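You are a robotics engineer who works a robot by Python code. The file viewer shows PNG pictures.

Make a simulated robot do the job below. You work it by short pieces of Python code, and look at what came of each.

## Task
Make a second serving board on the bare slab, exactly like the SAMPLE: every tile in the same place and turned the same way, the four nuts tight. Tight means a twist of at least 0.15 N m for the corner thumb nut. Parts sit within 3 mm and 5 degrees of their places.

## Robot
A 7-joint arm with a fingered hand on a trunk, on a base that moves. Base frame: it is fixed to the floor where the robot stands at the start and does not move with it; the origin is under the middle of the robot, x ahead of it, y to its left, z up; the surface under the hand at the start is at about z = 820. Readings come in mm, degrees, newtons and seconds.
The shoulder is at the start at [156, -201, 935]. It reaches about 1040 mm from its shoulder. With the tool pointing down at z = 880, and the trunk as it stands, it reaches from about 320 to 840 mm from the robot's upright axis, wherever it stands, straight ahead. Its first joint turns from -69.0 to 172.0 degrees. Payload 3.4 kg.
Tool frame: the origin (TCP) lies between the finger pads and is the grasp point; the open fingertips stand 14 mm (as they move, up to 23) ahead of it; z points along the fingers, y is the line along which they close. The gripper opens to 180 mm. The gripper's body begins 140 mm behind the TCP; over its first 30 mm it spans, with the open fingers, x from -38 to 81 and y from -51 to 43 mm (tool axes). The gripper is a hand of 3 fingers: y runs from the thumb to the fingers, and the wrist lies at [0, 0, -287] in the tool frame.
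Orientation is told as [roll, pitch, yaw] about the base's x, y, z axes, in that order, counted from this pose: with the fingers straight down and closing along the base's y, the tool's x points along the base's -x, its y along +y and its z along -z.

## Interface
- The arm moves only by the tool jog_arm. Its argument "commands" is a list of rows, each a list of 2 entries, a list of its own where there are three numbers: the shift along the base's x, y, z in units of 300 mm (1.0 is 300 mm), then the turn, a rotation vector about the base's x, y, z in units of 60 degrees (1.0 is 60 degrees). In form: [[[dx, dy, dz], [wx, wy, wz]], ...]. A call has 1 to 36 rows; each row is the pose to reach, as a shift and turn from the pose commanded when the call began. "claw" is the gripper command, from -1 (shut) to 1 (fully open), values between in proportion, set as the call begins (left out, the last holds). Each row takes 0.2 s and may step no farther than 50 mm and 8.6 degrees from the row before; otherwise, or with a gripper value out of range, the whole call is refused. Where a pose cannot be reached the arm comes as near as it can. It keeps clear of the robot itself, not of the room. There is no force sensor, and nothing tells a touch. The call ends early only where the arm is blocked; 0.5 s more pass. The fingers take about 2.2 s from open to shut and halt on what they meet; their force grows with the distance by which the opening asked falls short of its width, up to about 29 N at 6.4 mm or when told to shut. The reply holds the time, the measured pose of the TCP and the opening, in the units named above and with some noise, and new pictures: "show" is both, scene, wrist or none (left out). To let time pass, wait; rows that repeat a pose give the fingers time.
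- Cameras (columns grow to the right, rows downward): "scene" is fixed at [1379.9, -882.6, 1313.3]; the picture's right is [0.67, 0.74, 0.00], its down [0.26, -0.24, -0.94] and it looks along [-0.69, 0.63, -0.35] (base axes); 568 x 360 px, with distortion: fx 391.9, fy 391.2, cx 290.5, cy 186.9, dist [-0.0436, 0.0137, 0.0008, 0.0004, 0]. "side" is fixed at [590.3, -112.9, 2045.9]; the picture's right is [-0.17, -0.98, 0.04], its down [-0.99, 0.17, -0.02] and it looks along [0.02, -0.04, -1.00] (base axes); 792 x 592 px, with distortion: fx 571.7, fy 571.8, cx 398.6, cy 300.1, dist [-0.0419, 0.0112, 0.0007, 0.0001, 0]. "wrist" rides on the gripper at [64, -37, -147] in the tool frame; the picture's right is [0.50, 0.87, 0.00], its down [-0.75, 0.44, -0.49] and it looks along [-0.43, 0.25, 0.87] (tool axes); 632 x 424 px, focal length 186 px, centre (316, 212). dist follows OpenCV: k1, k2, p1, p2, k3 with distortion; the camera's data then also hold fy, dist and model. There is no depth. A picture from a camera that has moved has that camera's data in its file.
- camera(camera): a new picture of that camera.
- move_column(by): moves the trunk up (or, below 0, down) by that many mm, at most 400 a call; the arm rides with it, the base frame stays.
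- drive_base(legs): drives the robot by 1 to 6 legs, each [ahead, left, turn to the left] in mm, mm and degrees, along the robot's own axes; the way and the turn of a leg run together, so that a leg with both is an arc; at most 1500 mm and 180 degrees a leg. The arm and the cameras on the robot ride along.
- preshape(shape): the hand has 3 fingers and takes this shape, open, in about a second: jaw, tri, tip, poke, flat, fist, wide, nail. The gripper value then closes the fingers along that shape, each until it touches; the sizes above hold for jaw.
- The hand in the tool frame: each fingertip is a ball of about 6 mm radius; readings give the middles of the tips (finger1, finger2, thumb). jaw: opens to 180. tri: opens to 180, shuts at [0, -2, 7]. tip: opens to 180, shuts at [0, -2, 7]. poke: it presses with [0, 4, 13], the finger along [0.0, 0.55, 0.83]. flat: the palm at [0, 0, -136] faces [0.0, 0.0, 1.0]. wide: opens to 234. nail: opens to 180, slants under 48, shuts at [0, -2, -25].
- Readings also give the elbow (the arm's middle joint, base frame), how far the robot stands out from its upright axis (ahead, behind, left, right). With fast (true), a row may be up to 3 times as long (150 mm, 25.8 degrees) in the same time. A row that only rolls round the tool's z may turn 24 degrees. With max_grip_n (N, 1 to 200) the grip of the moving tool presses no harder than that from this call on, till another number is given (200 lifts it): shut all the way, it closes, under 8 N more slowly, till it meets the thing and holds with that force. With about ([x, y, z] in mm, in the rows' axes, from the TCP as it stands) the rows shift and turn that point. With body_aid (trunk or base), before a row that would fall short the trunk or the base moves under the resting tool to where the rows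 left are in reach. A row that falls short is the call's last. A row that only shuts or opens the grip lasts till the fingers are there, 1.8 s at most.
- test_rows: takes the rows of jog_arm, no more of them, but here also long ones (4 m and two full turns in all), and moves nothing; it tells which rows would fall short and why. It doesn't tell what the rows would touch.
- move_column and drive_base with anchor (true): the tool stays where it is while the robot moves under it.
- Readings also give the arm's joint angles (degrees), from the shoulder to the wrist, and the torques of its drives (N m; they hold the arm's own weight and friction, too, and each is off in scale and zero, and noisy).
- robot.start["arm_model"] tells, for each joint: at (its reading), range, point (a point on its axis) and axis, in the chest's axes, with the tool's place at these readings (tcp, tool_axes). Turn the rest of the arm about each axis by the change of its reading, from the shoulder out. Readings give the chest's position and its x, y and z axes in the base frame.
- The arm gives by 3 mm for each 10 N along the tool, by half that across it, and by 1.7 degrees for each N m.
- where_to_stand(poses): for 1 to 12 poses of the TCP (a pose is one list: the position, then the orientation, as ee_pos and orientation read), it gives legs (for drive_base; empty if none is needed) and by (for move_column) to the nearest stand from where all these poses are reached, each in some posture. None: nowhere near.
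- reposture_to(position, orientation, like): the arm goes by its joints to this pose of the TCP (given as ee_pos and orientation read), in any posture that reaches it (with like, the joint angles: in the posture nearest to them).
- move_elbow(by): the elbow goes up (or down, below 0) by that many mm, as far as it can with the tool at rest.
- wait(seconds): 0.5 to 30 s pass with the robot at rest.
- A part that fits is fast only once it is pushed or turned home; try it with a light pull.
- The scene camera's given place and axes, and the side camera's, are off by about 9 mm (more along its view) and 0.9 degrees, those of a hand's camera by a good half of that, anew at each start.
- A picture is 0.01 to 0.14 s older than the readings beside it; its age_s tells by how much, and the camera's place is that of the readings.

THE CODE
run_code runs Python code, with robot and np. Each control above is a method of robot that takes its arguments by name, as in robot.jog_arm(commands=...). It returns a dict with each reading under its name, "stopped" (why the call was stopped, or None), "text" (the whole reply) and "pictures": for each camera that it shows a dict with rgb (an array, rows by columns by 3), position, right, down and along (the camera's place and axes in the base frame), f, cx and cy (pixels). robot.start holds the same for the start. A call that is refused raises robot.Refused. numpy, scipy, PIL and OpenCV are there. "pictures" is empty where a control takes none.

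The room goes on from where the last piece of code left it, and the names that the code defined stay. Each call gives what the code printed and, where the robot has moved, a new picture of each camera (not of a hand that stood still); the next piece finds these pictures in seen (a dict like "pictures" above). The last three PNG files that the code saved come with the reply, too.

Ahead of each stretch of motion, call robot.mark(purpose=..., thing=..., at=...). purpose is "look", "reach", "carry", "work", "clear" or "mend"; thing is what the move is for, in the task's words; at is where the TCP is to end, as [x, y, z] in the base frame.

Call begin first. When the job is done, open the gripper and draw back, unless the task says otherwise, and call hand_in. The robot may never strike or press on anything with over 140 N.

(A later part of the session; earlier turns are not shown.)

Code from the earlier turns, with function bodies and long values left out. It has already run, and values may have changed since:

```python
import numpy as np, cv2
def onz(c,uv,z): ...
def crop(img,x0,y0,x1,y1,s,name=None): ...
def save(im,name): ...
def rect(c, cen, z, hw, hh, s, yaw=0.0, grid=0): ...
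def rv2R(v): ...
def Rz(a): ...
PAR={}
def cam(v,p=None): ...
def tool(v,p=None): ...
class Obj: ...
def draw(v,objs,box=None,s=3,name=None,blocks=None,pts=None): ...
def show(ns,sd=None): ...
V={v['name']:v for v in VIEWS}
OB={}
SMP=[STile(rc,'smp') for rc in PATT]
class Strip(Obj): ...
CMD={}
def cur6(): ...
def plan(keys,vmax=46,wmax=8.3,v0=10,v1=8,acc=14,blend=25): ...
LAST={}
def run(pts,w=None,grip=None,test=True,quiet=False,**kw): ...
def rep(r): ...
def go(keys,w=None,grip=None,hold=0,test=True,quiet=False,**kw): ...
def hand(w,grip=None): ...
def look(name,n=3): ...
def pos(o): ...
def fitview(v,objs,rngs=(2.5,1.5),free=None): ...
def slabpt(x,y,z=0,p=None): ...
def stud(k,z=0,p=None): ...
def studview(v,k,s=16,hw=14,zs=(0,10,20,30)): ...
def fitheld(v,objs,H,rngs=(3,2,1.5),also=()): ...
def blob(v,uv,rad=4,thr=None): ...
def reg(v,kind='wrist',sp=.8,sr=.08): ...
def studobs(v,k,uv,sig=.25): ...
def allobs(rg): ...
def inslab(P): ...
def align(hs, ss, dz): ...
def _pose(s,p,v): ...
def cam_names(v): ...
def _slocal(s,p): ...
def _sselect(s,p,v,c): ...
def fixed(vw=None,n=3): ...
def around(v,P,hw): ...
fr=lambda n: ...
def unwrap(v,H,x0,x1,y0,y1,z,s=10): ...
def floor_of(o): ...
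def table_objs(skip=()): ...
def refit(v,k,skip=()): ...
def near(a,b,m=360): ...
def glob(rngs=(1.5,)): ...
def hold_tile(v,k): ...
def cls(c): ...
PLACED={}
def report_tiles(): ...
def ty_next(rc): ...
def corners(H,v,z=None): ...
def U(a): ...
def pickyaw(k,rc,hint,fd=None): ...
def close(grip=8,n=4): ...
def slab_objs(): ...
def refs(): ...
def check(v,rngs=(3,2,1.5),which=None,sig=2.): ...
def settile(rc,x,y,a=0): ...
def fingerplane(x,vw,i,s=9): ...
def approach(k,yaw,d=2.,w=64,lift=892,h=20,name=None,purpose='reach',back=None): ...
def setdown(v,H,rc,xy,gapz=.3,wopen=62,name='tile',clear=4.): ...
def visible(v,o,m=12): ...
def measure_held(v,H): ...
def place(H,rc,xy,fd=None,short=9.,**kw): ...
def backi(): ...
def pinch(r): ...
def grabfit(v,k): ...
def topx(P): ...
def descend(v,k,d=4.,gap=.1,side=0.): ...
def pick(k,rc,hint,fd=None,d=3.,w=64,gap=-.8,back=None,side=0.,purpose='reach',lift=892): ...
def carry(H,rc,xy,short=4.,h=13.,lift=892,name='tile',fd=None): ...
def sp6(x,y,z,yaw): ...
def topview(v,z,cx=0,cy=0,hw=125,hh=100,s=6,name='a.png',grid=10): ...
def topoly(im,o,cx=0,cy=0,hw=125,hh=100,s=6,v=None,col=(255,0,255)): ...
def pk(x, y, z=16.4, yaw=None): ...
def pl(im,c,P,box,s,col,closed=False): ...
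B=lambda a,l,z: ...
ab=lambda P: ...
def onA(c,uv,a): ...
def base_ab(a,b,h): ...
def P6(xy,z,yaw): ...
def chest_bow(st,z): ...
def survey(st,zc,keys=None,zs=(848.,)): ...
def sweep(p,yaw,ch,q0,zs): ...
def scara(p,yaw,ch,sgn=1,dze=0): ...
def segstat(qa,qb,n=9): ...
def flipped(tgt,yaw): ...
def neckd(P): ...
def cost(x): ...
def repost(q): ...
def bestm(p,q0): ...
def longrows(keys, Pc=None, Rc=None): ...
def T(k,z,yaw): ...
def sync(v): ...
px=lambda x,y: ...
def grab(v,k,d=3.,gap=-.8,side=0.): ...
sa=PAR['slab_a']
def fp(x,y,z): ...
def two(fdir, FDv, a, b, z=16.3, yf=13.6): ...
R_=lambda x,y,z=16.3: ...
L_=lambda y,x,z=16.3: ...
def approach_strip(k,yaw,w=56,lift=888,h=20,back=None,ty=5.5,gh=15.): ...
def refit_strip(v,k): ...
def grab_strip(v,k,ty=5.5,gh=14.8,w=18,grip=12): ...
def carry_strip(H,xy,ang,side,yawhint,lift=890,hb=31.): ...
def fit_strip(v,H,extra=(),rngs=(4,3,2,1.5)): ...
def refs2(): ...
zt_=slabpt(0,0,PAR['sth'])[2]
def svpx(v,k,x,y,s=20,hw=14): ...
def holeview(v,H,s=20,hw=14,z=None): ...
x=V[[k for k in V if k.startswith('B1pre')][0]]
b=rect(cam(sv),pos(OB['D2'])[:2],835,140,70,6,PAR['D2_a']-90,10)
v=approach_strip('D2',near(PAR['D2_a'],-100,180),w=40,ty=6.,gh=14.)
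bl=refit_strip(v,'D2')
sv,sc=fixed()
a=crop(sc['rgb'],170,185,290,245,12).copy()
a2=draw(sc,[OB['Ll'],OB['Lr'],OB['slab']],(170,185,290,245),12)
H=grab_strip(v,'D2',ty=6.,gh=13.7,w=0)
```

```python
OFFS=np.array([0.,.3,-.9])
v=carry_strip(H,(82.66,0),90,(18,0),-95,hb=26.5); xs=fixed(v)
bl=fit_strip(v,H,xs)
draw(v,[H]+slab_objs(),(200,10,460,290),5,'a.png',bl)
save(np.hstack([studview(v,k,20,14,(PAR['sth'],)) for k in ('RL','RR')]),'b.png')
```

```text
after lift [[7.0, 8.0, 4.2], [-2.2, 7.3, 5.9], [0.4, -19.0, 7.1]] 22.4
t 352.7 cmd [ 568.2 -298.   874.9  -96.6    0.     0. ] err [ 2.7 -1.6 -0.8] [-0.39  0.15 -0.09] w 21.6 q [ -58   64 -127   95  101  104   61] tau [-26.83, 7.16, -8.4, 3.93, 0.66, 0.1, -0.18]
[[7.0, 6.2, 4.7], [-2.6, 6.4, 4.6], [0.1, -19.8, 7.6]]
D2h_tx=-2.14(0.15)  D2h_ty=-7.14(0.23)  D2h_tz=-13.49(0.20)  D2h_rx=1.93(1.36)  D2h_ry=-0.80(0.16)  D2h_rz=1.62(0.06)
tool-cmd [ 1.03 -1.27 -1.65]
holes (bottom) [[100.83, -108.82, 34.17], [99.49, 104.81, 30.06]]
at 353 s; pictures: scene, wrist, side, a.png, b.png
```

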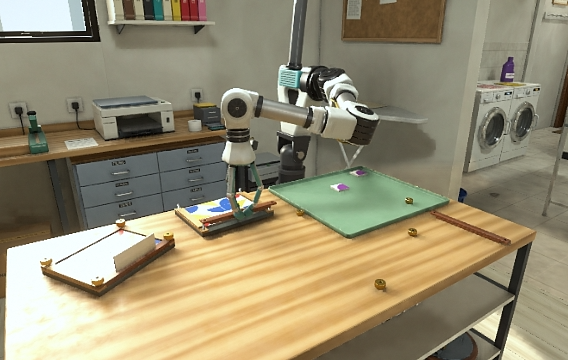

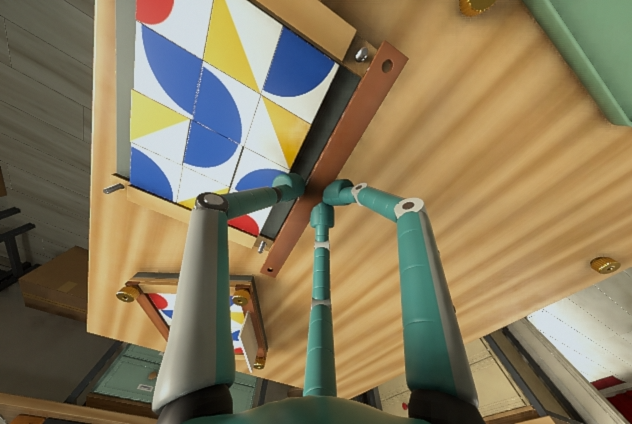

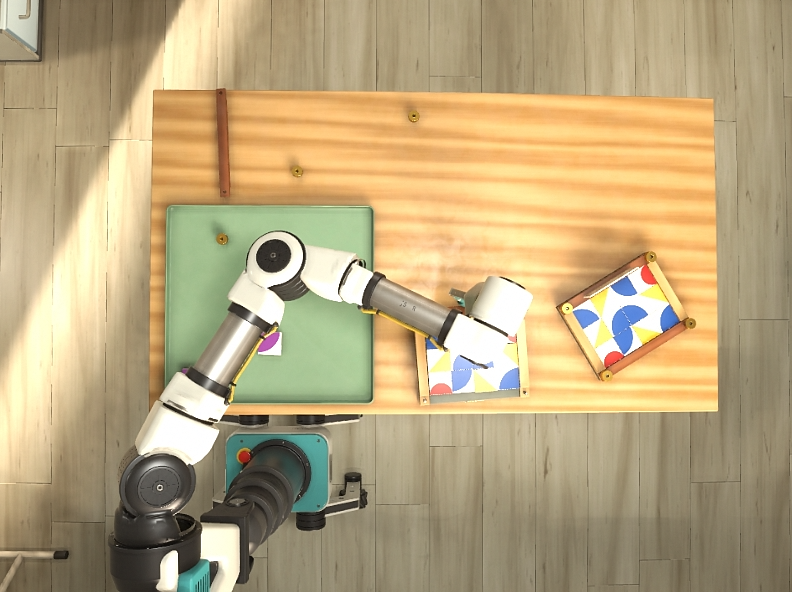

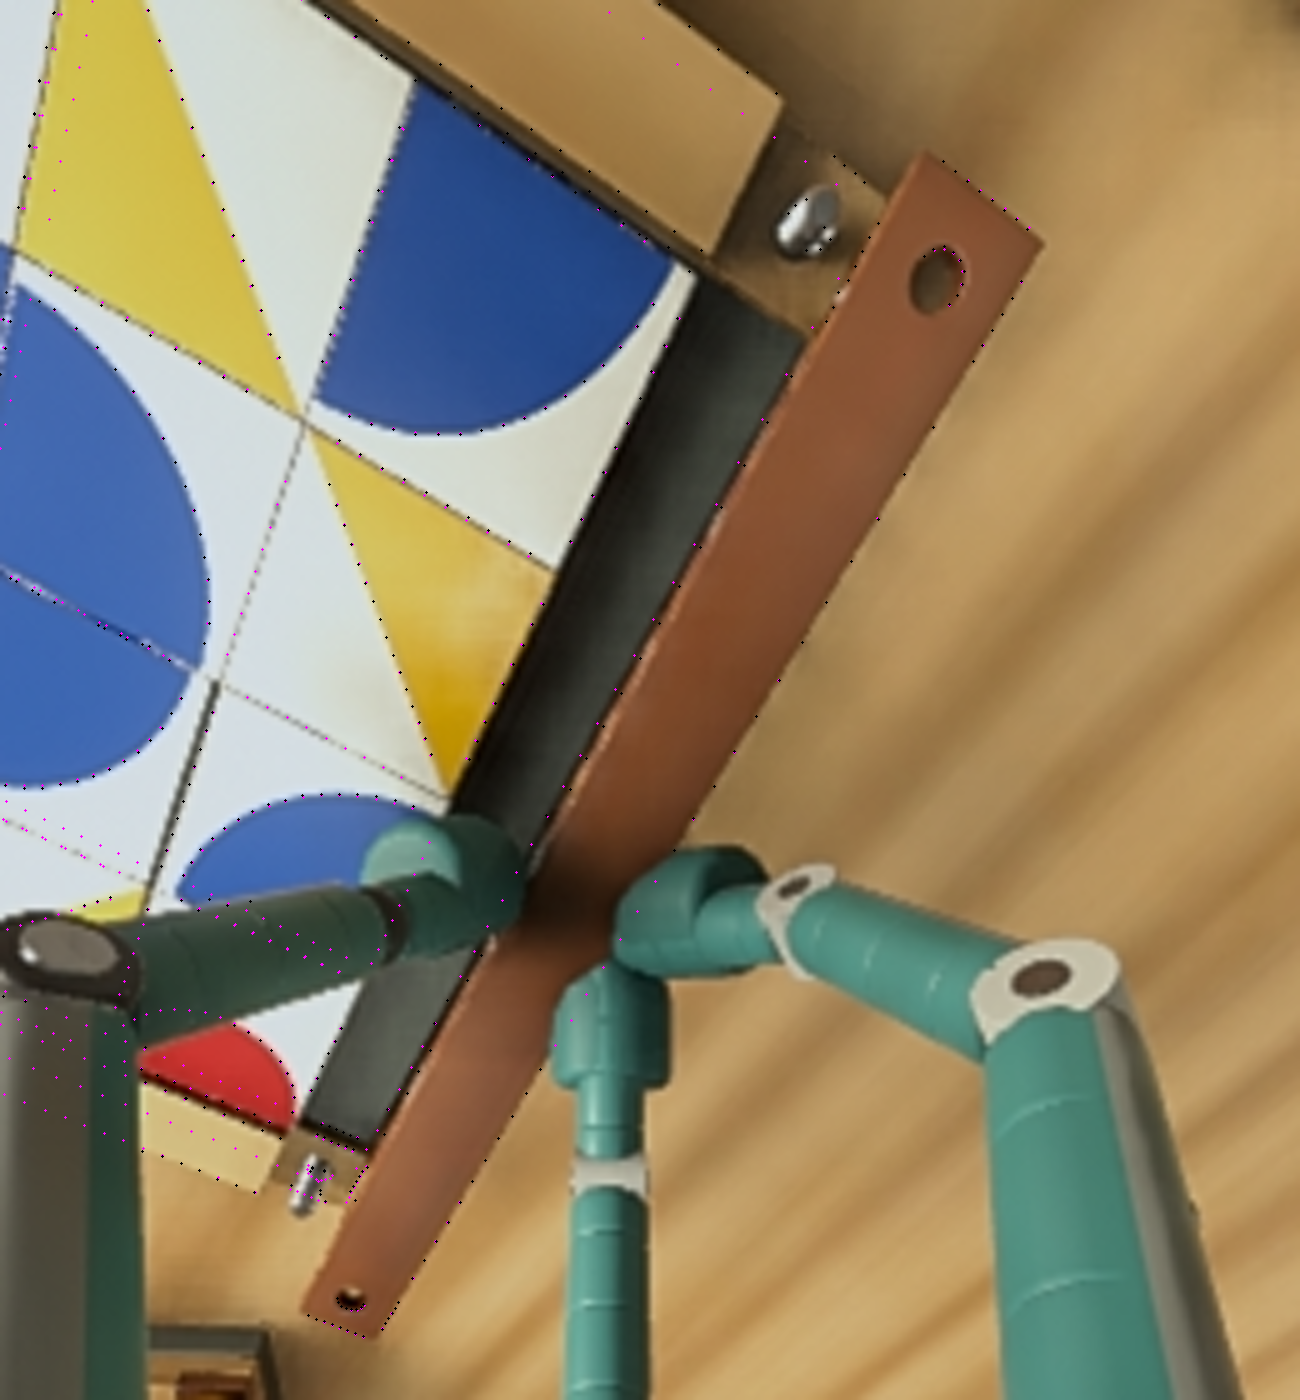

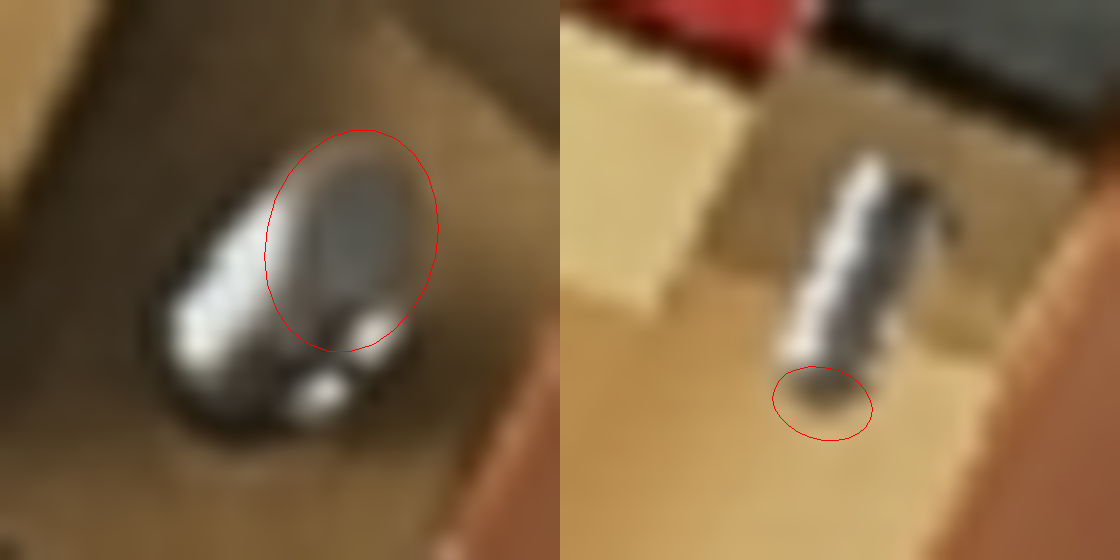

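```python
def align3(v,H,ss,z,keep=.5,typ=None):
    zz=0 if not H.dark else PAR['h']/2
    hs=H.holes(PAR,v,zz); ds=np.array([slabpt(s[0],s[1],z) for s in ss])
    if (hs[0]-hs[1])@(ds[0]-ds[1])<0: ds=ds[::-1]
    a=hs[0]-hs[1]; a/=np.linalg.norm(a); b=ds[0]-ds[1]; b/=np.linalg.norm(b); w=np.cross(a,b); R=rv2R(w)
    tp,tR=tool(v); tn=R@(tp-hs.mean(0))+ds.mean(0); off=tp-CMD['p']; typ=OFFS if typ is None else typ
    c=tn-(keep*off+(1-keep)*typ); w=np.degrees(w)
    print('shift',((c-CMD['p'])@Rz(sa)).round(2),'turn',w.round(2))
    return np.r_[c,CMD['yaw']+w[2],CMD['tilt']+w[:2]]
c=cam(v); sRL=inslab(onz(c,svpx(v,'RL',356,232),zt_)); print(sRL, inslab(onz(c,svpx(v,'RL',356,232),zt_-.8)),inslab(onz(c,svpx(v,'RR',266,387),zt_-.8)),inslab(onz(c,svpx(v,'RR',266,387),zt_)))
SS=[[82.7,107.1],[82.7,-106.6]]
k=align3(v,H,SS,25.7,keep=.6); k0=k.copy(); k0[2]+=4
r=go([k0,k],v0=5,acc=4,v1=2.5,blend=6)
v2=look('D2h',4); bl,sd=fitview(v2,refs2(),(2,1.5)); print('tool-cmd',(tool(v2)[0]-CMD['p']).round(2))
print('holes by the old grip',inslab(H.holes(PAR,v2,PAR['h']/2)).round(2).tolist())
save(holeview(v2,H),'b.png')
```

```text
[ 82.66861361 107.1341609   22.90699059] [ 82.72821924 107.33569125  22.10699059] [  82.46622415 -106.25754876   22.10699059] [  82.4078549  -105.4511144    22.90699059]
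shift [-17.     1.47  -6.76] turn [ 1.1  -0.11 -0.36]
t 354.6 cmd [ 5.514e+02 -2.949e+02  8.681e+02 -9.700e+01  1.100e+00 -1.000e-01] err [ 0.6  0.5 -1.3] [-0.28  0.21  0.27] w 21.8 q [ -56   62 -128   96  101  105   59] tau [-25.98, 8.03, -8.66, 4.2, 0.61, 0.03, -0.22]
tool-cmd [-0.21 -0.02 -1.9 ]
holes by the old grip [[82.36, -106.08, 25.04], [81.21, 107.59, 25.28]]
at 355 s; pictures: scene, wrist, side, b.png
```

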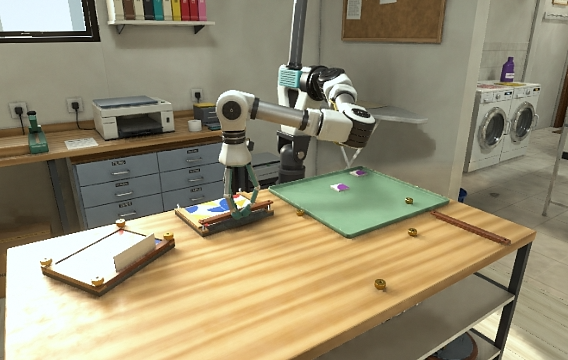

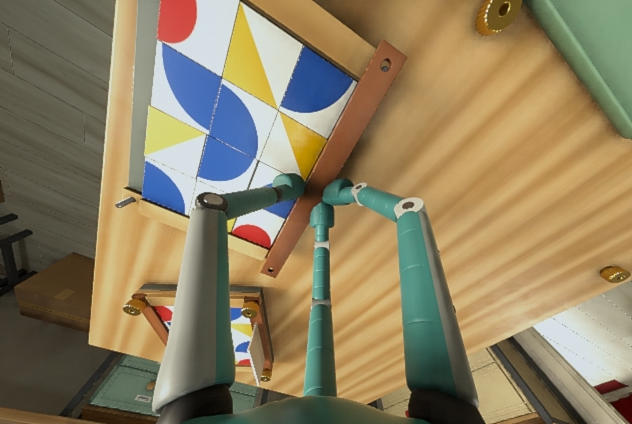

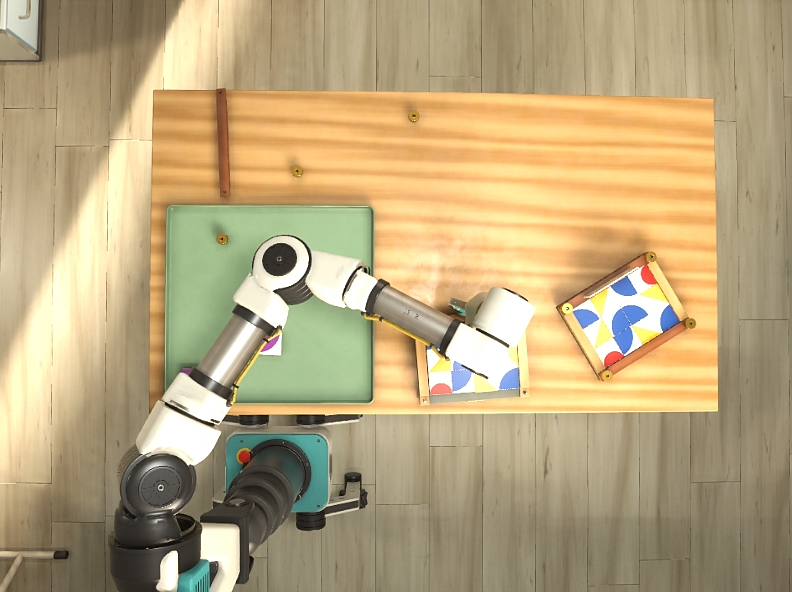

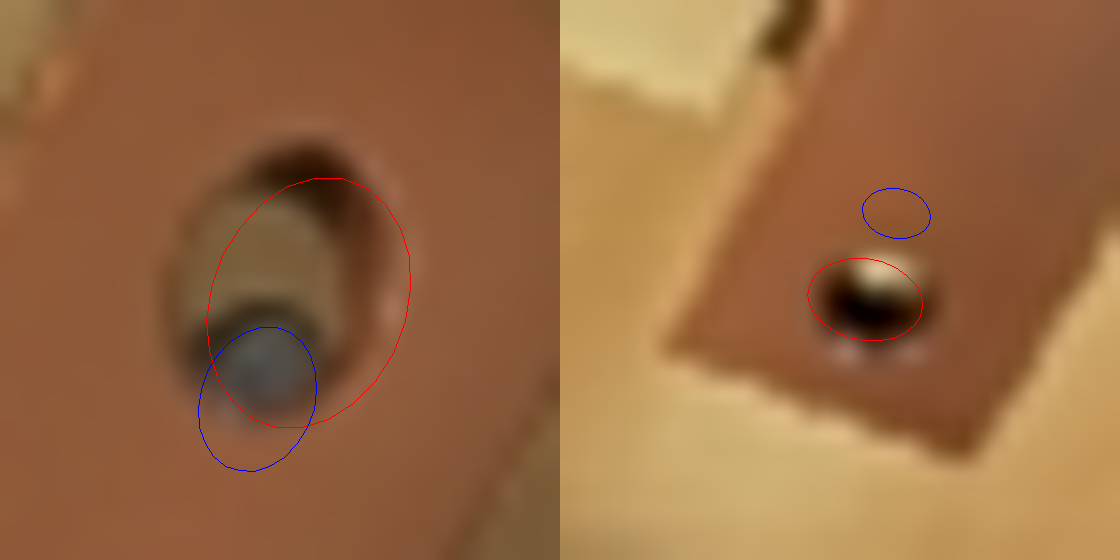

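```python
v=v2; xs=fixed(v); bl=fit_strip(v,H,xs,(3,2,1.5)); print(v['r']['fingertips'])
save(holeview(v,H),'b.png')
a=crop(xs[1]['rgb'],180,180,290,240,13).copy(); a2=draw(xs[1],[H],(180,180,290,240),13,pts=[stud('RL',22.9),stud('RR',22.9)]); save(np.vstack([a,a2]),'a.png')
```

```text
D2h_tx=-2.18(0.16)  D2h_ty=-7.35(0.24)  D2h_tz=-13.66(0.20)  D2h_rx=2.00(1.36)  D2h_ry=-0.86(0.17)  D2h_rz=2.11(0.06)
tool-cmd [-0.41  0.12 -2.  ]
holes (bottom) [[82.92, -105.91, 24.95], [79.82, 107.74, 24.84]]
[[7.0, 6.2, 4.7], [-2.6, 6.4, 4.6], [0.1, -19.8, 7.6]]
at 355 s; pictures: b.png, a.png
```

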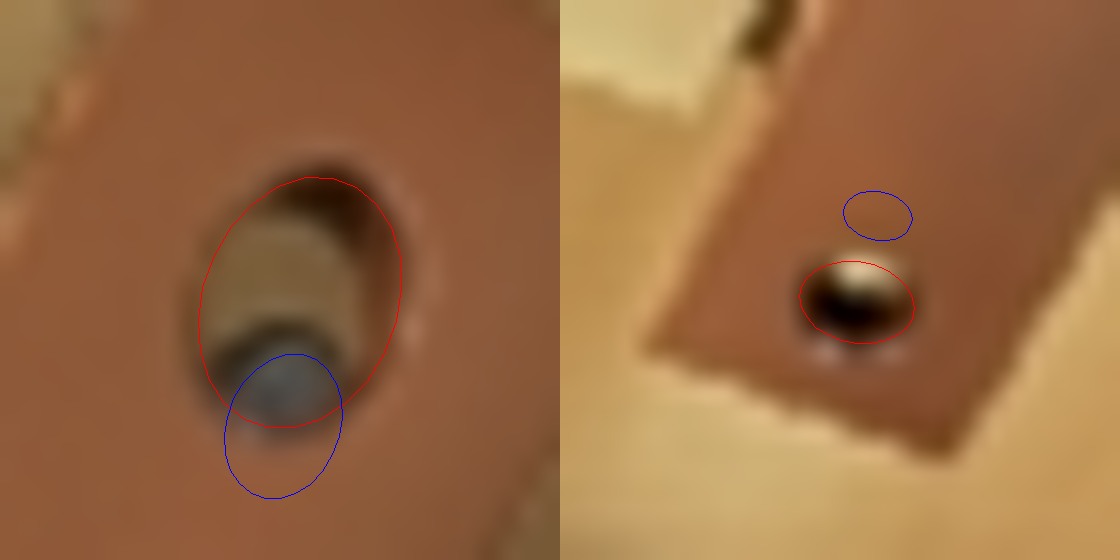

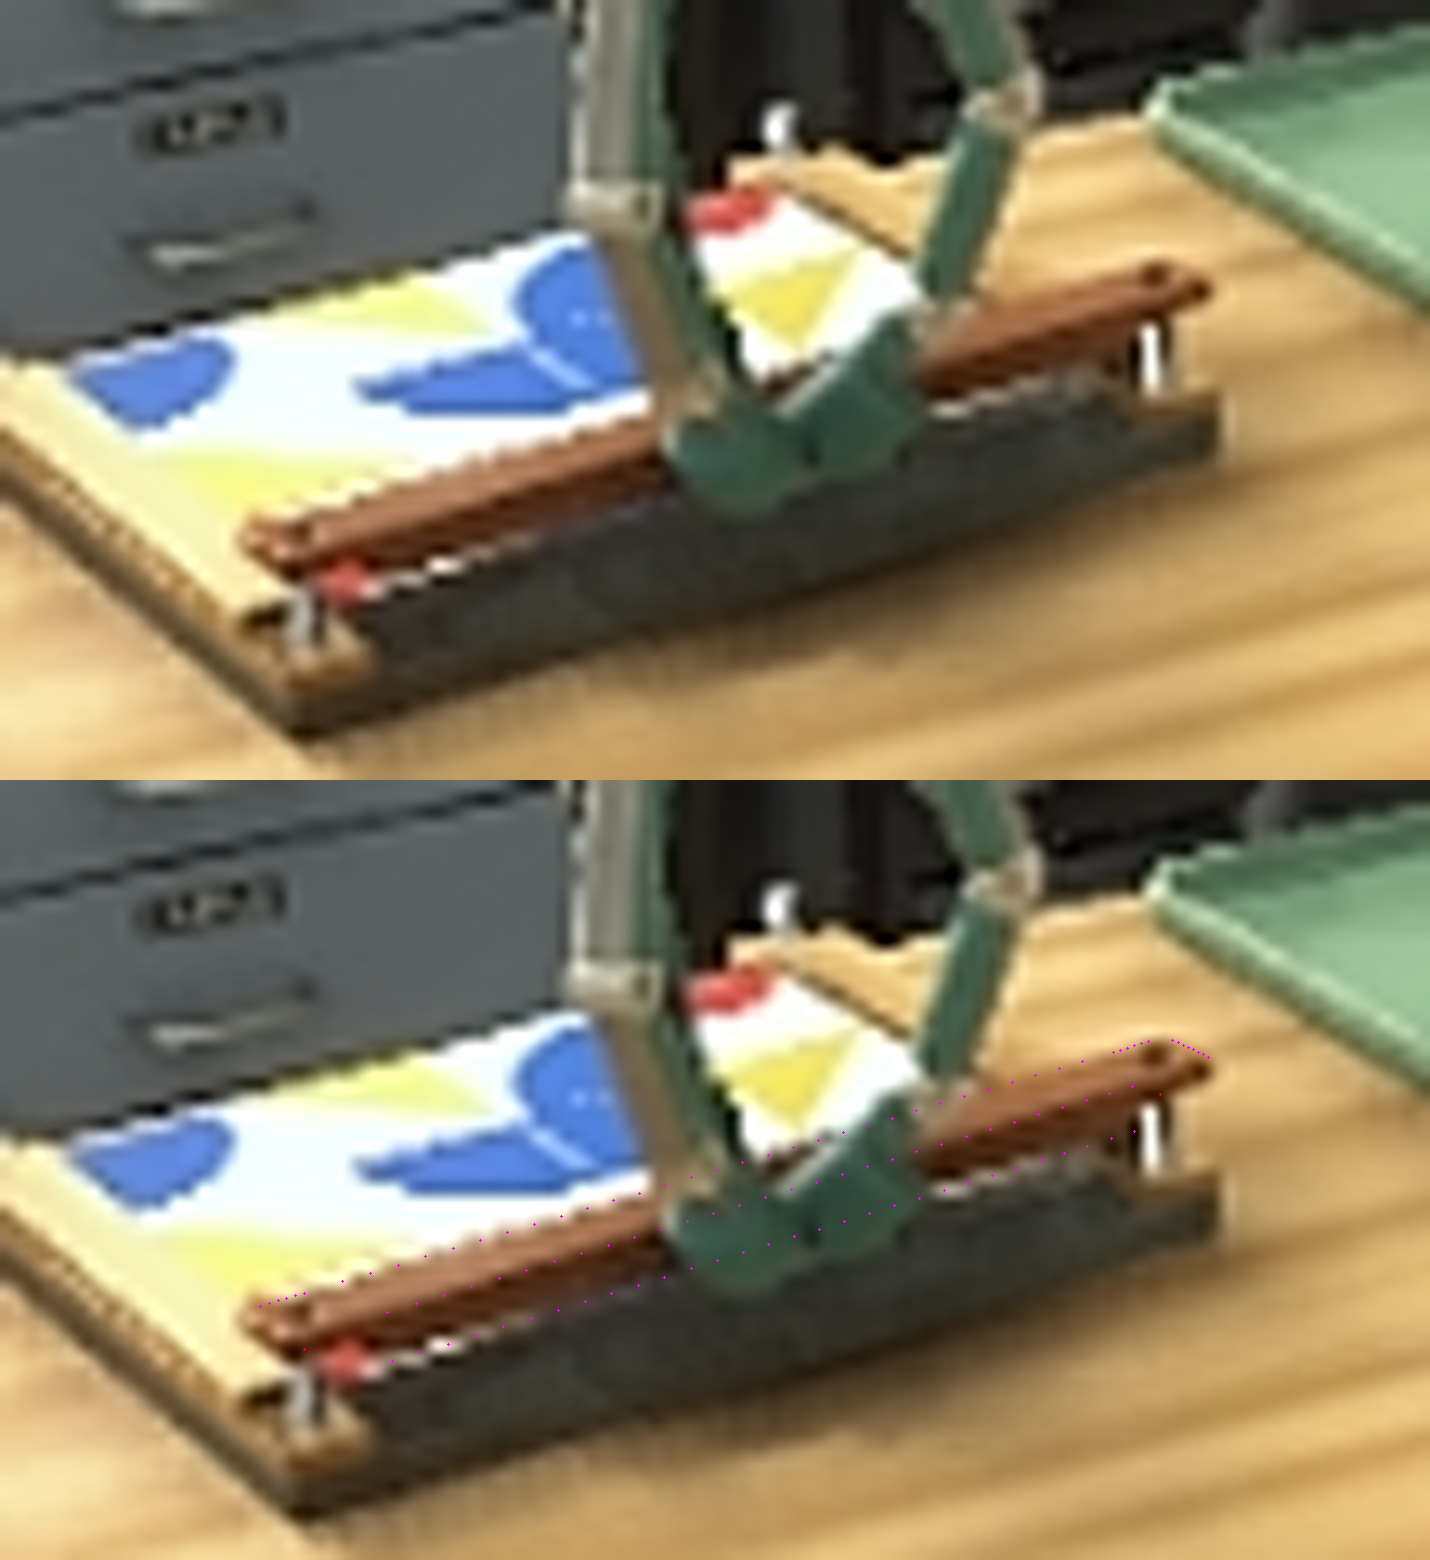

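```python
SS=[[82.6,107.3],[82.7,-106.4]]
k=align3(v,H,SS,24.8,keep=1.); s=cur6()
r=run([(s+k)/2,k])
v=look('D2h',4); xs=fixed(v); bl=fit_strip(v,H,xs,(2,1.5)); print(v['r']['fingertips'])
save(holeview(v,H),'b.png')
```

```text
shift [ 1.24 -0.57 -0.1 ] turn [ 0.03 -0.   -0.81]
t 355.4 cmd [ 5.526e+02 -2.956e+02  8.680e+02 -9.780e+01  1.100e+00 -1.000e-01] err [ 0.1 -0.3 -1.4] [-0.19  0.28  0.18] w 21.8 q [ -56   62 -128   95  101  105   60] tau [-27.56, 6.59, -8.2, 3.65, 0.92, 0.01, -0.11]
D2h_tx=-1.99(0.16)  D2h_ty=-7.27(0.24)  D2h_tz=-13.40(0.21)  D2h_rx=2.15(1.37)  D2h_ry=-0.66(0.17)  D2h_rz=2.06(0.06)
tool-cmd [ 0.24  0.13 -1.31]
holes (bottom) [[83.1, -106.49, 25.24], [83.59, 107.18, 26.3]]
[[7.0, 6.2, 4.7], [-2.6, 6.4, 4.6], [0.1, -19.8, 7.6]]
at 355 s; pictures: scene, wrist, side, b.png
```

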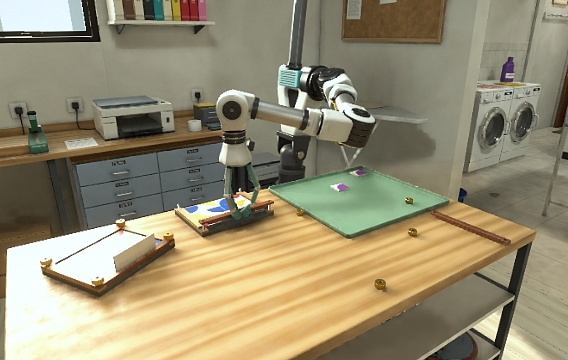

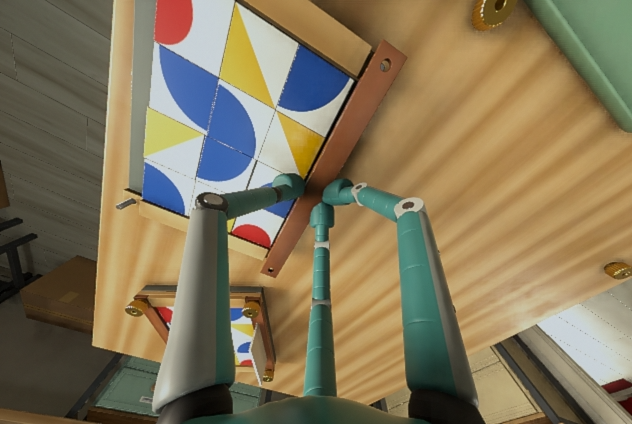

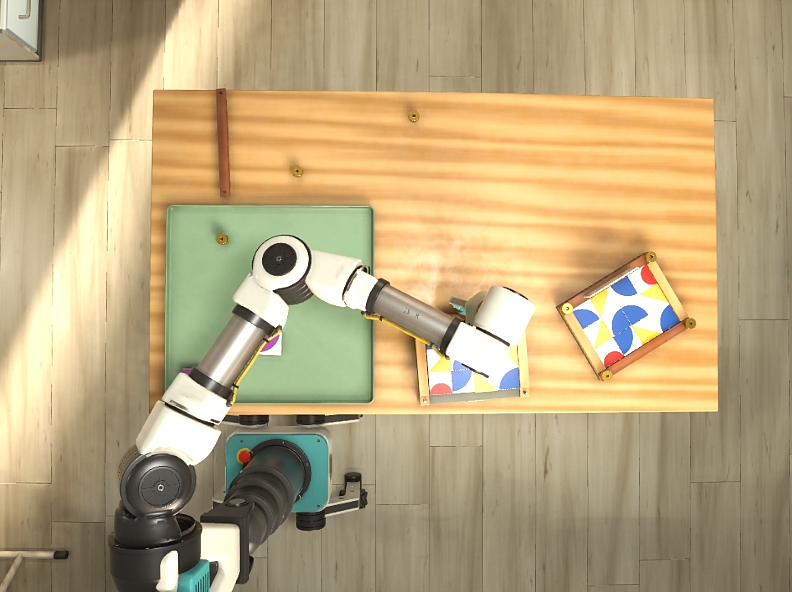

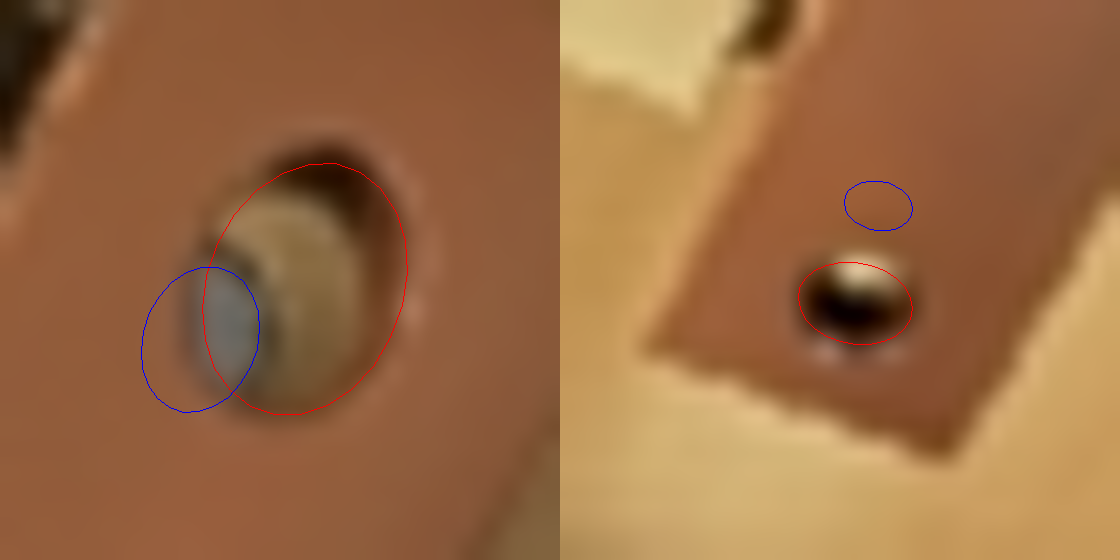

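```python
p=CMD['p']+Rz(sa)@[-.55,.1,0]; yw=CMD['yaw']+.1; tl=CMD['tilt'].copy()
r=run([np.r_[p[0],p[1],p[2]-dz,yw,tl] for dz in (0.5,2,3.5,5,6.5,8.5,10.5)]); print(r['fingertips'])
v=look('D2h',3); bl,sd=fitview(v,refs2(),(2,1.5)); print('tool-cmd',(tool(v)[0]-CMD['p']).round(2),'height',inslab(tool(v)[0]).round(2))
print('holes by the old grip',inslab(H.holes(PAR,v,PAR['h']/2)).round(2).tolist())
save(holeview(v,H),'b.png')
```

```text
t 357.3 cmd [ 5.521e+02 -2.954e+02  8.575e+02 -9.770e+01  1.100e+00 -1.000e-01] err [-0.1  0.6 -1.1] [-0.19  0.29  0.08] w 21.8 q [ -56   62 -127   95  102  104   60] tau [-25.98, 7.64, -8.21, 4.36, 0.67, 0.0, -0.21]
[[7.0, 6.2, 4.7], [-2.6, 6.4, 4.6], [0.1, -19.8, 7.6]]
tool-cmd [-0.59  0.5  -1.42] height [89.37 -1.73 22.94]
holes by the old grip [[81.72, -106.11, 14.62], [82.13, 107.57, 15.69]]
at 357 s; pictures: scene, wrist, side, b.png
```

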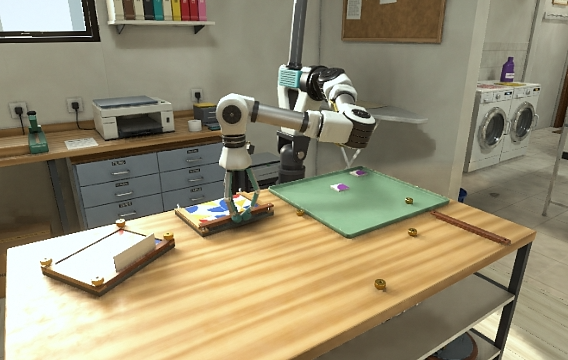

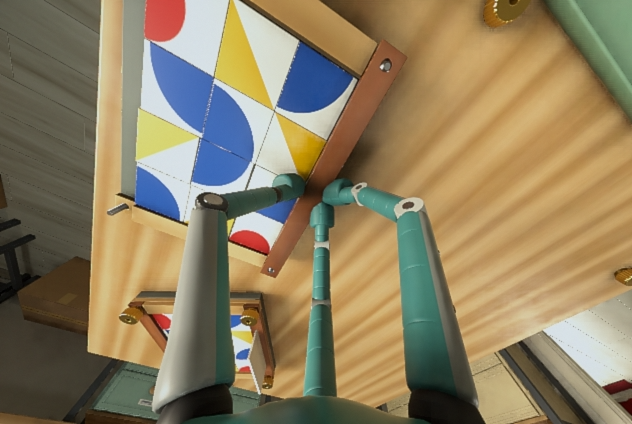

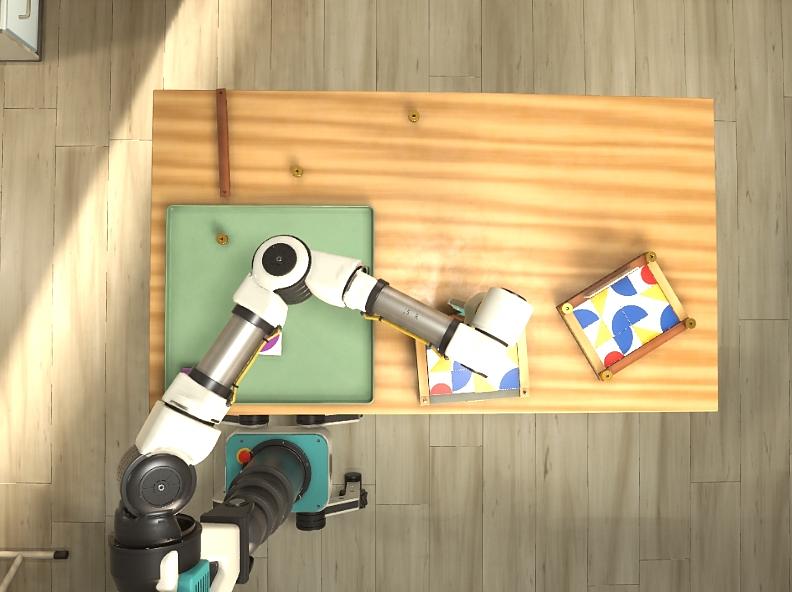

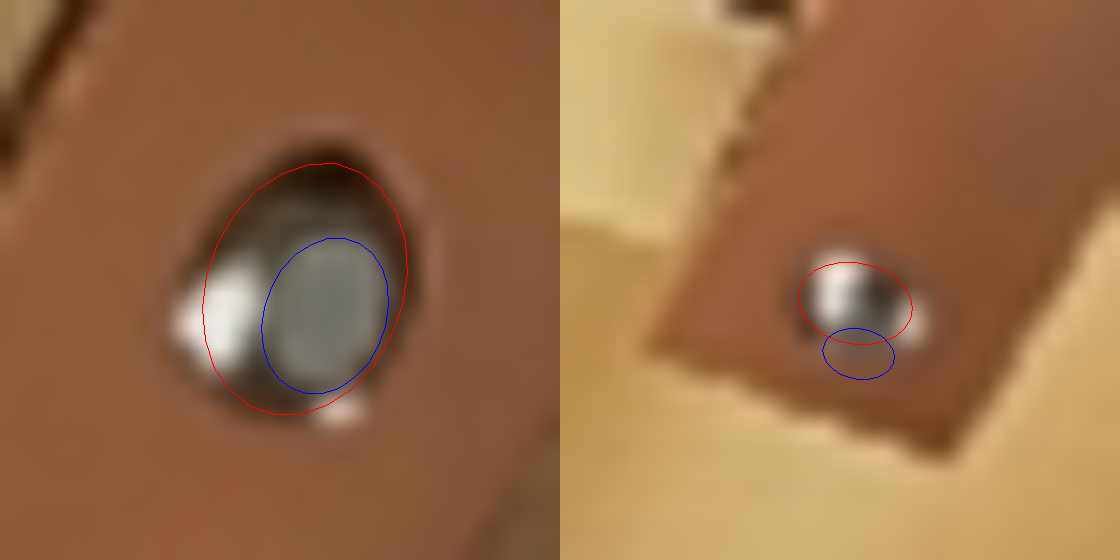

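```python
p=CMD['p']+Rz(sa)@[1.0,-.5,0]
run([np.r_[p[0],p[1],p[2]-dz,yw,tl] for dz in (.5,1.1)],quiet=True)
robot.mark(purpose='clear',thing='dark strip',at=[float(p[0]),float(p[1]),875.])
r=hand(43)
v=look('D2rel',3); P=slabpt(82.7,0.2)
OB['Dr']=Strip('Dr_',P[0],P[1],sa+90,['zt','sh'],sig=.3)
bl,sd=fitview(v,refs()+[OB['Ll']],(2,1.5)); hh=inslab(tool(v)[0]); print('height',hh.round(2))
Hx=Strip('D2x',PAR['D2h_tx'],PAR['D2h_ty'],PAR['D2h_rz'],-hh[2],held=True,sig=2); PAR['D2x_ry']=-1.1
keep=OB.pop('Dr'); xs=fixed(v); bl=fit_strip(v,Hx,xs,(3,2,1.5)); OB['Dr']=keep
draw(v,[OB['Dr']],(230,20,430,290),5,'a.png')
a=crop(xs[1]['rgb'],180,180,290,240,13).copy(); a2=draw(xs[1],[OB['Dr']],(180,180,290,240),13,pts=[stud('RL',22.9),stud('RR',22.9)]); save(np.vstack([a,a2]),'b.png')
```

```text
t 359.5 cmd [ 5.530e+02 -2.960e+02  8.564e+02 -9.770e+01  1.100e+00 -1.000e-01] err [-0.2  0.7  0.3] [ 0.03  0.46 -0.02] w 49.3 q [ -56   62 -127   95  102  104   60] tau [-26.13, 7.43, -8.29, 4.14, 0.69, 0.14, -0.2]
[[23.5, 13.7, 6.6], [-23.7, 14.4, 6.7], [0.4, -34.6, 7.6]]
height [90.78 -2.35 21.79]
D2x_tx=-1.65(0.17)  D2x_ty=-8.32(0.26)  D2x_tz=-21.51(0.23)  D2x_rx=-0.51(1.53)  D2x_ry=-0.58(0.20)  D2x_rz=1.96(0.07)
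tool-cmd [-0.27  0.42 -1.55]
holes (bottom) [[82.02, -106.84, 5.18], [82.75, 106.83, 6.47]]
at 360 s; pictures: scene, wrist, side, a.png, b.png
```

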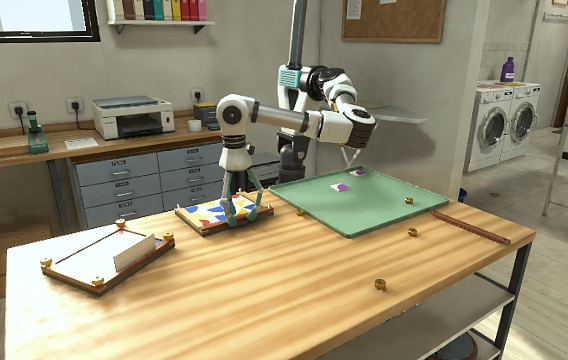

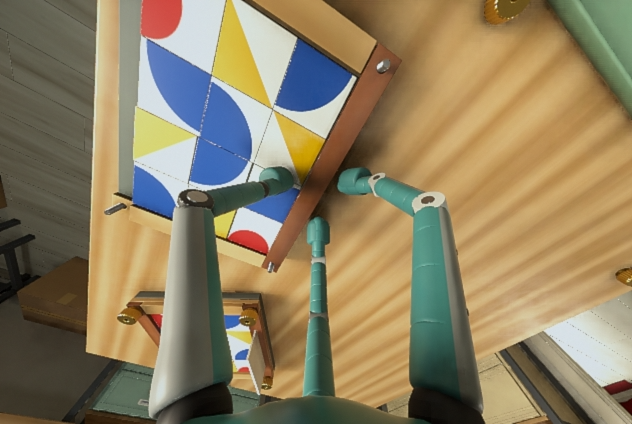

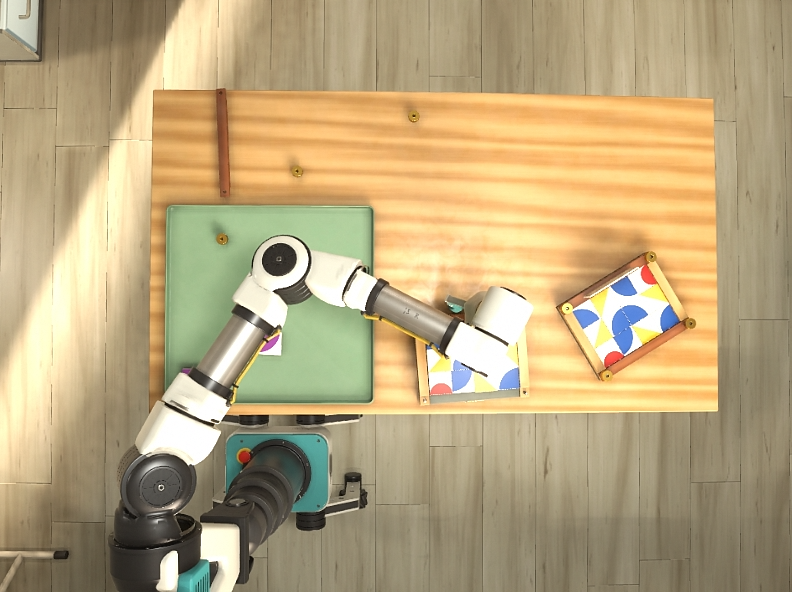

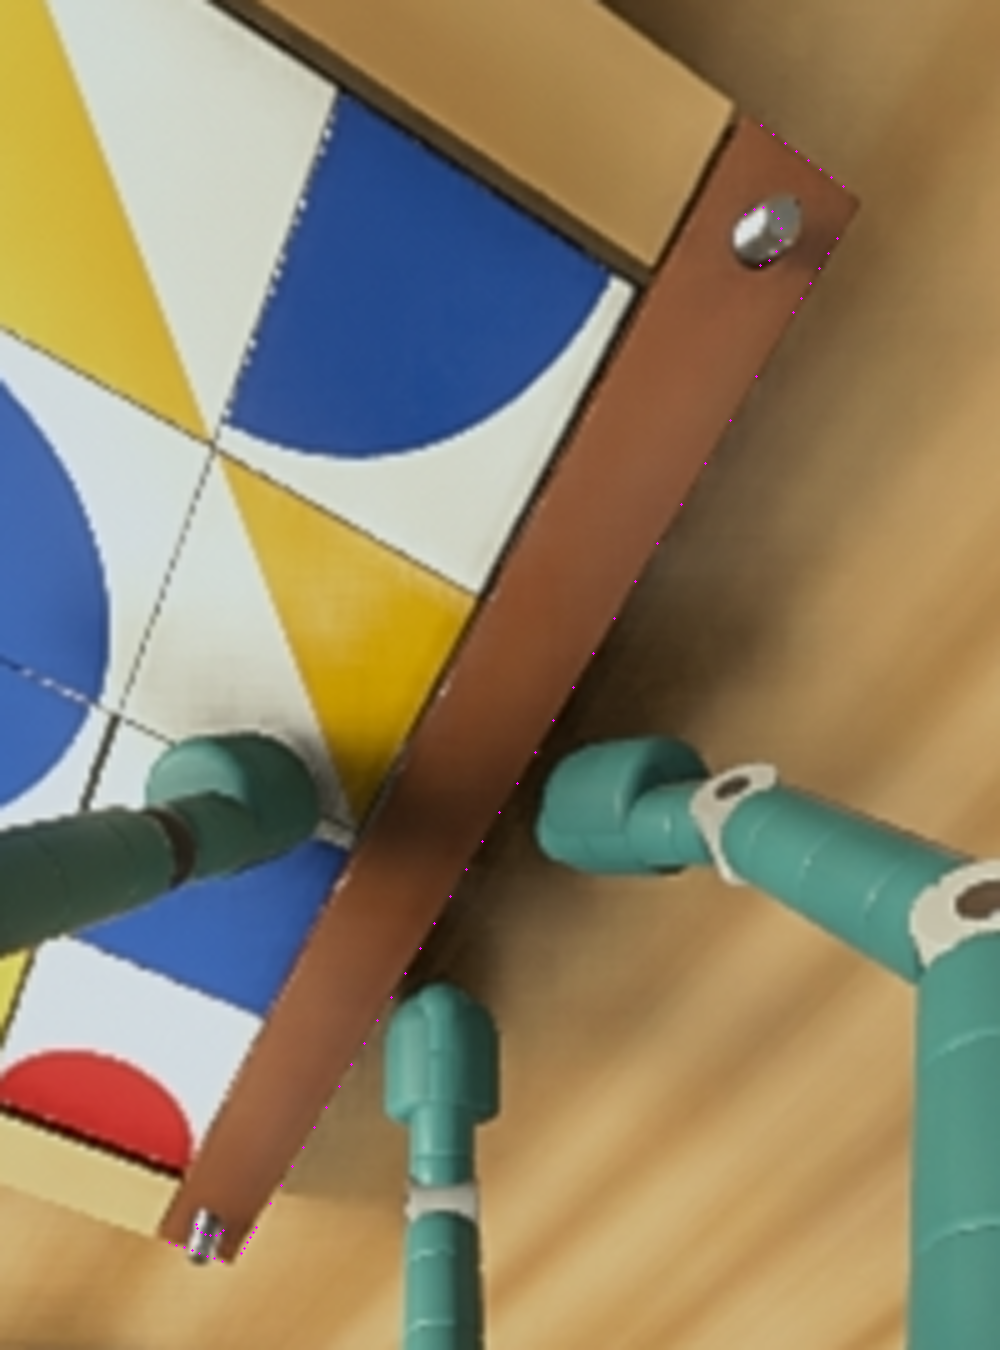

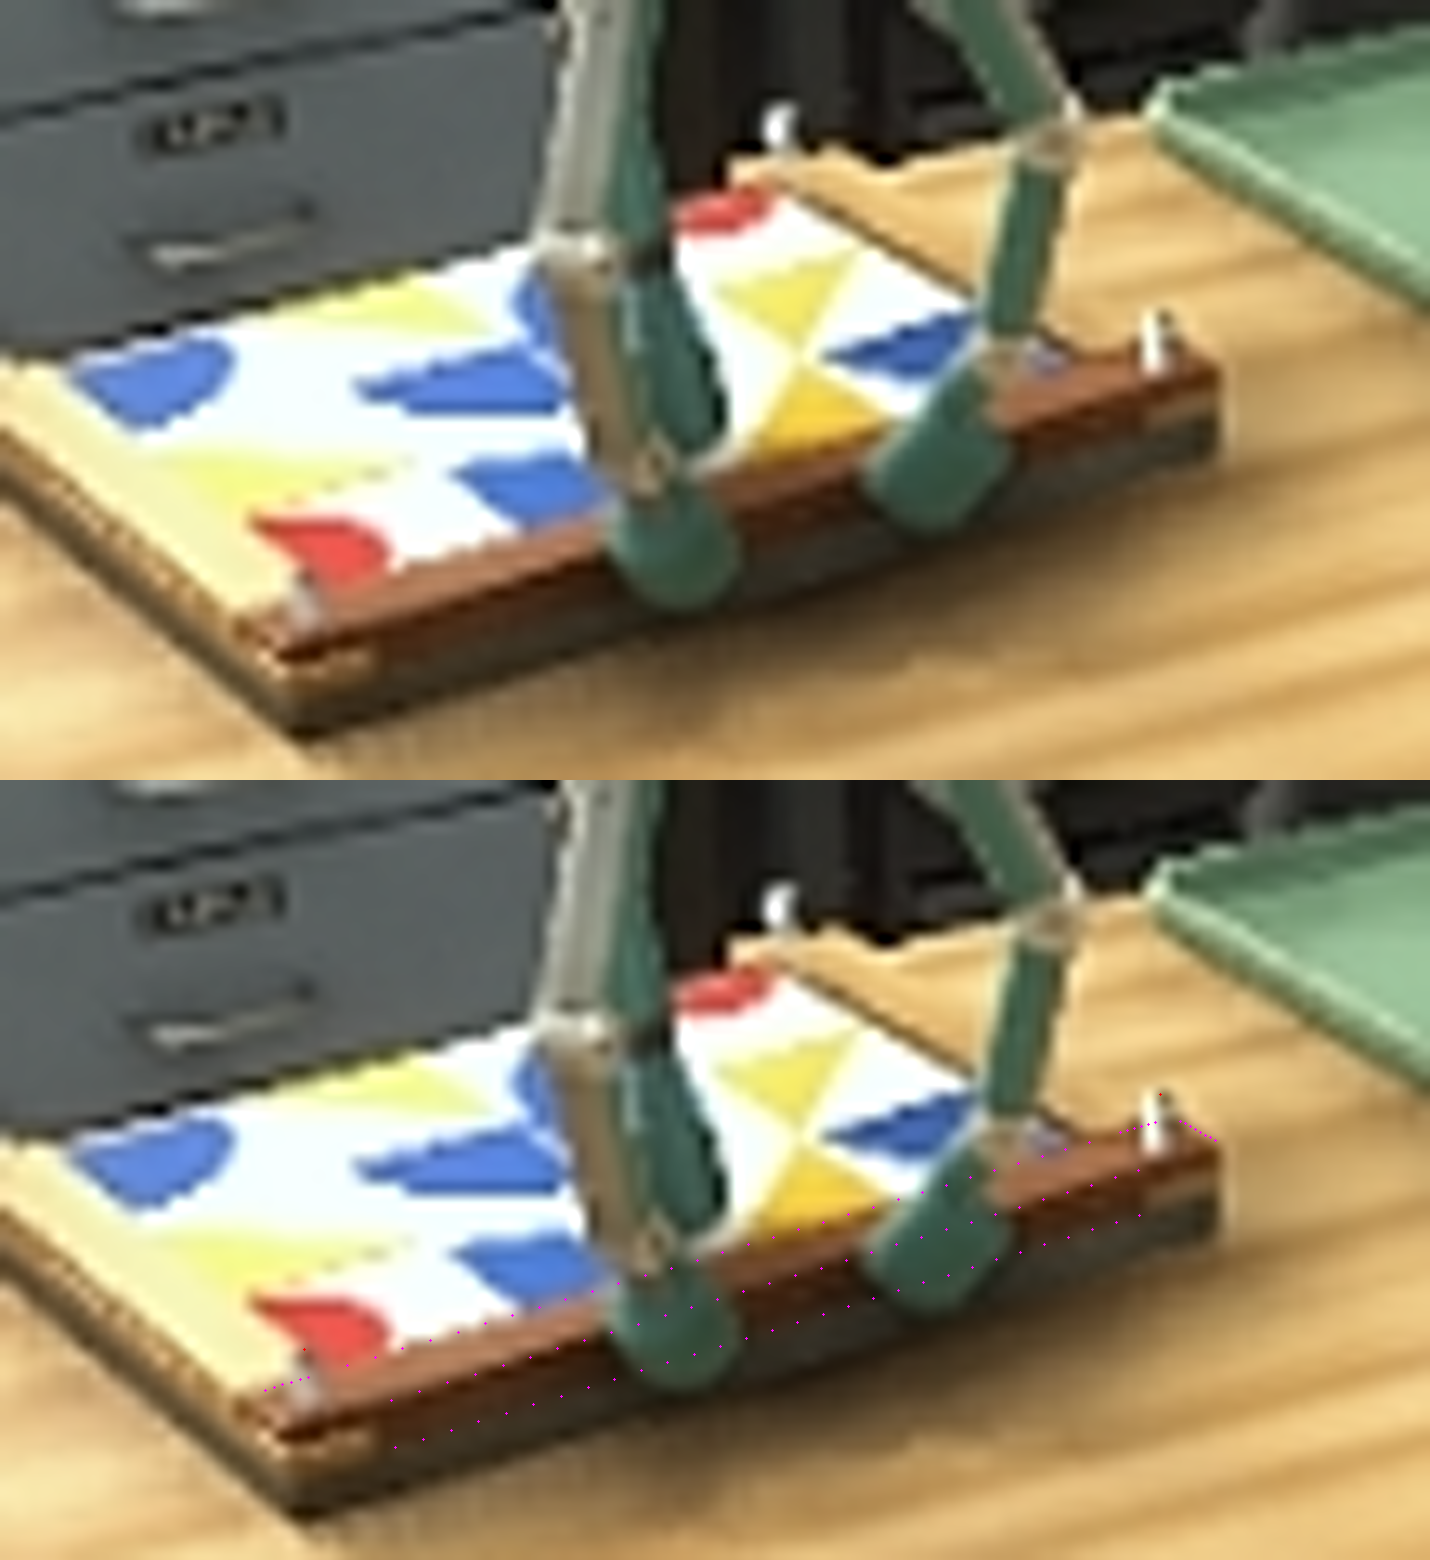

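```python
OFFS=np.array([-.2,.3,-1.3])
def two(fdir,FDv,a,b,z=16.3,yf=13.6):
    c=np.array([a,b,0])-U(fdir)*yf; return sp6(c[0],c[1],z,near(sa+fdir-FDv,CMD['yaw']))
F_=lambda x,y,z=16.3:two(0,90,x,y,z)
robot.mark(purpose='work',thing='front row of tiles',at=[float(a) for a in F_(-79.4,-48.7)[:3]])
p=CMD['p'].copy()
pts=plan([[p[0],p[1],p[2]+17],F_(-92,-48.7,38),F_(-90,-48.7)],v0=7,acc=10,v1=5,blend=14,vmax=40)+[F_(x,-48.7) for x in(-86,-83,-80.7,-79.6,-79.6)]
run(pts); print(LAST['r']['fingertips'])
v=look('pf'); settile((2,2),-47.8,-24.8); settile((2,3),-47.8,-72.9); settile((1,2),0.1,-25); settile((1,3),0.1,-72.9)
def refs(): return slab_objs()+SMP+[o for k,o in OB.items() if k[0] in 'BYRP' or k in('Ll','Dr','Df')]
def refs2(): return refs()
bl=check(v,(3,2,1.5),which=[rc for rc in PLACED if rc[0]>0 and visible(v,PLACED[rc])],sig=1.); print(inslab(tool(v)[0]))
im=topview(v,7.25,cx=0,name=None)
for o in PLACED.values(): topoly(im,o,cx=0,v=v)
save(im,'p.png')
```

```text
t 362.9 cmd [ 365.4 -324.4  850.8  -95.5    0.     0. ] err [0.2 0.7 0.9] [-0.28  0.23  0.03] w 43.8 q [ -60   43 -123   95  107  106   42] tau [-32.73, 4.25, -7.86, 4.72, 0.68, 0.0, -0.26]
[[23.3, 11.5, 6.8], [-23.7, 14.4, 6.7], [-0.5, -28.4, 7.1]]
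tool-cmd [-0.24  1.37  0.08] height 17.68
(2, 3) [-48.06 -73.34] -1.03 | (2, 2) [-48.5  -24.33] -0.20 | (2, 1) [-48.8   23.19] -0.49 | (2, 0) [-48.15  71.16] -0.27 | (1, 3) [ -0.26 -72.7 ] 0.07 | (1, 2) [ -0.69 -25.12] 0.12 | (1, 1) [ 0.57 22.79] -1.02 | (1, 0) [-1.000e-02  7.093e+01] 0.02 | (0, 3) [ 48.15 -72.71] -0.00 | (0, 2) [ 48.08 -25.08] 0.02 | (0, 1) [47.4  23.01] -0.18 | (0, 0) [47.61 70.81] -0.01 | 
[-93.33844468 -47.63990009  17.68379163]
at 363 s; pictures: scene, wrist, side, p.png
```

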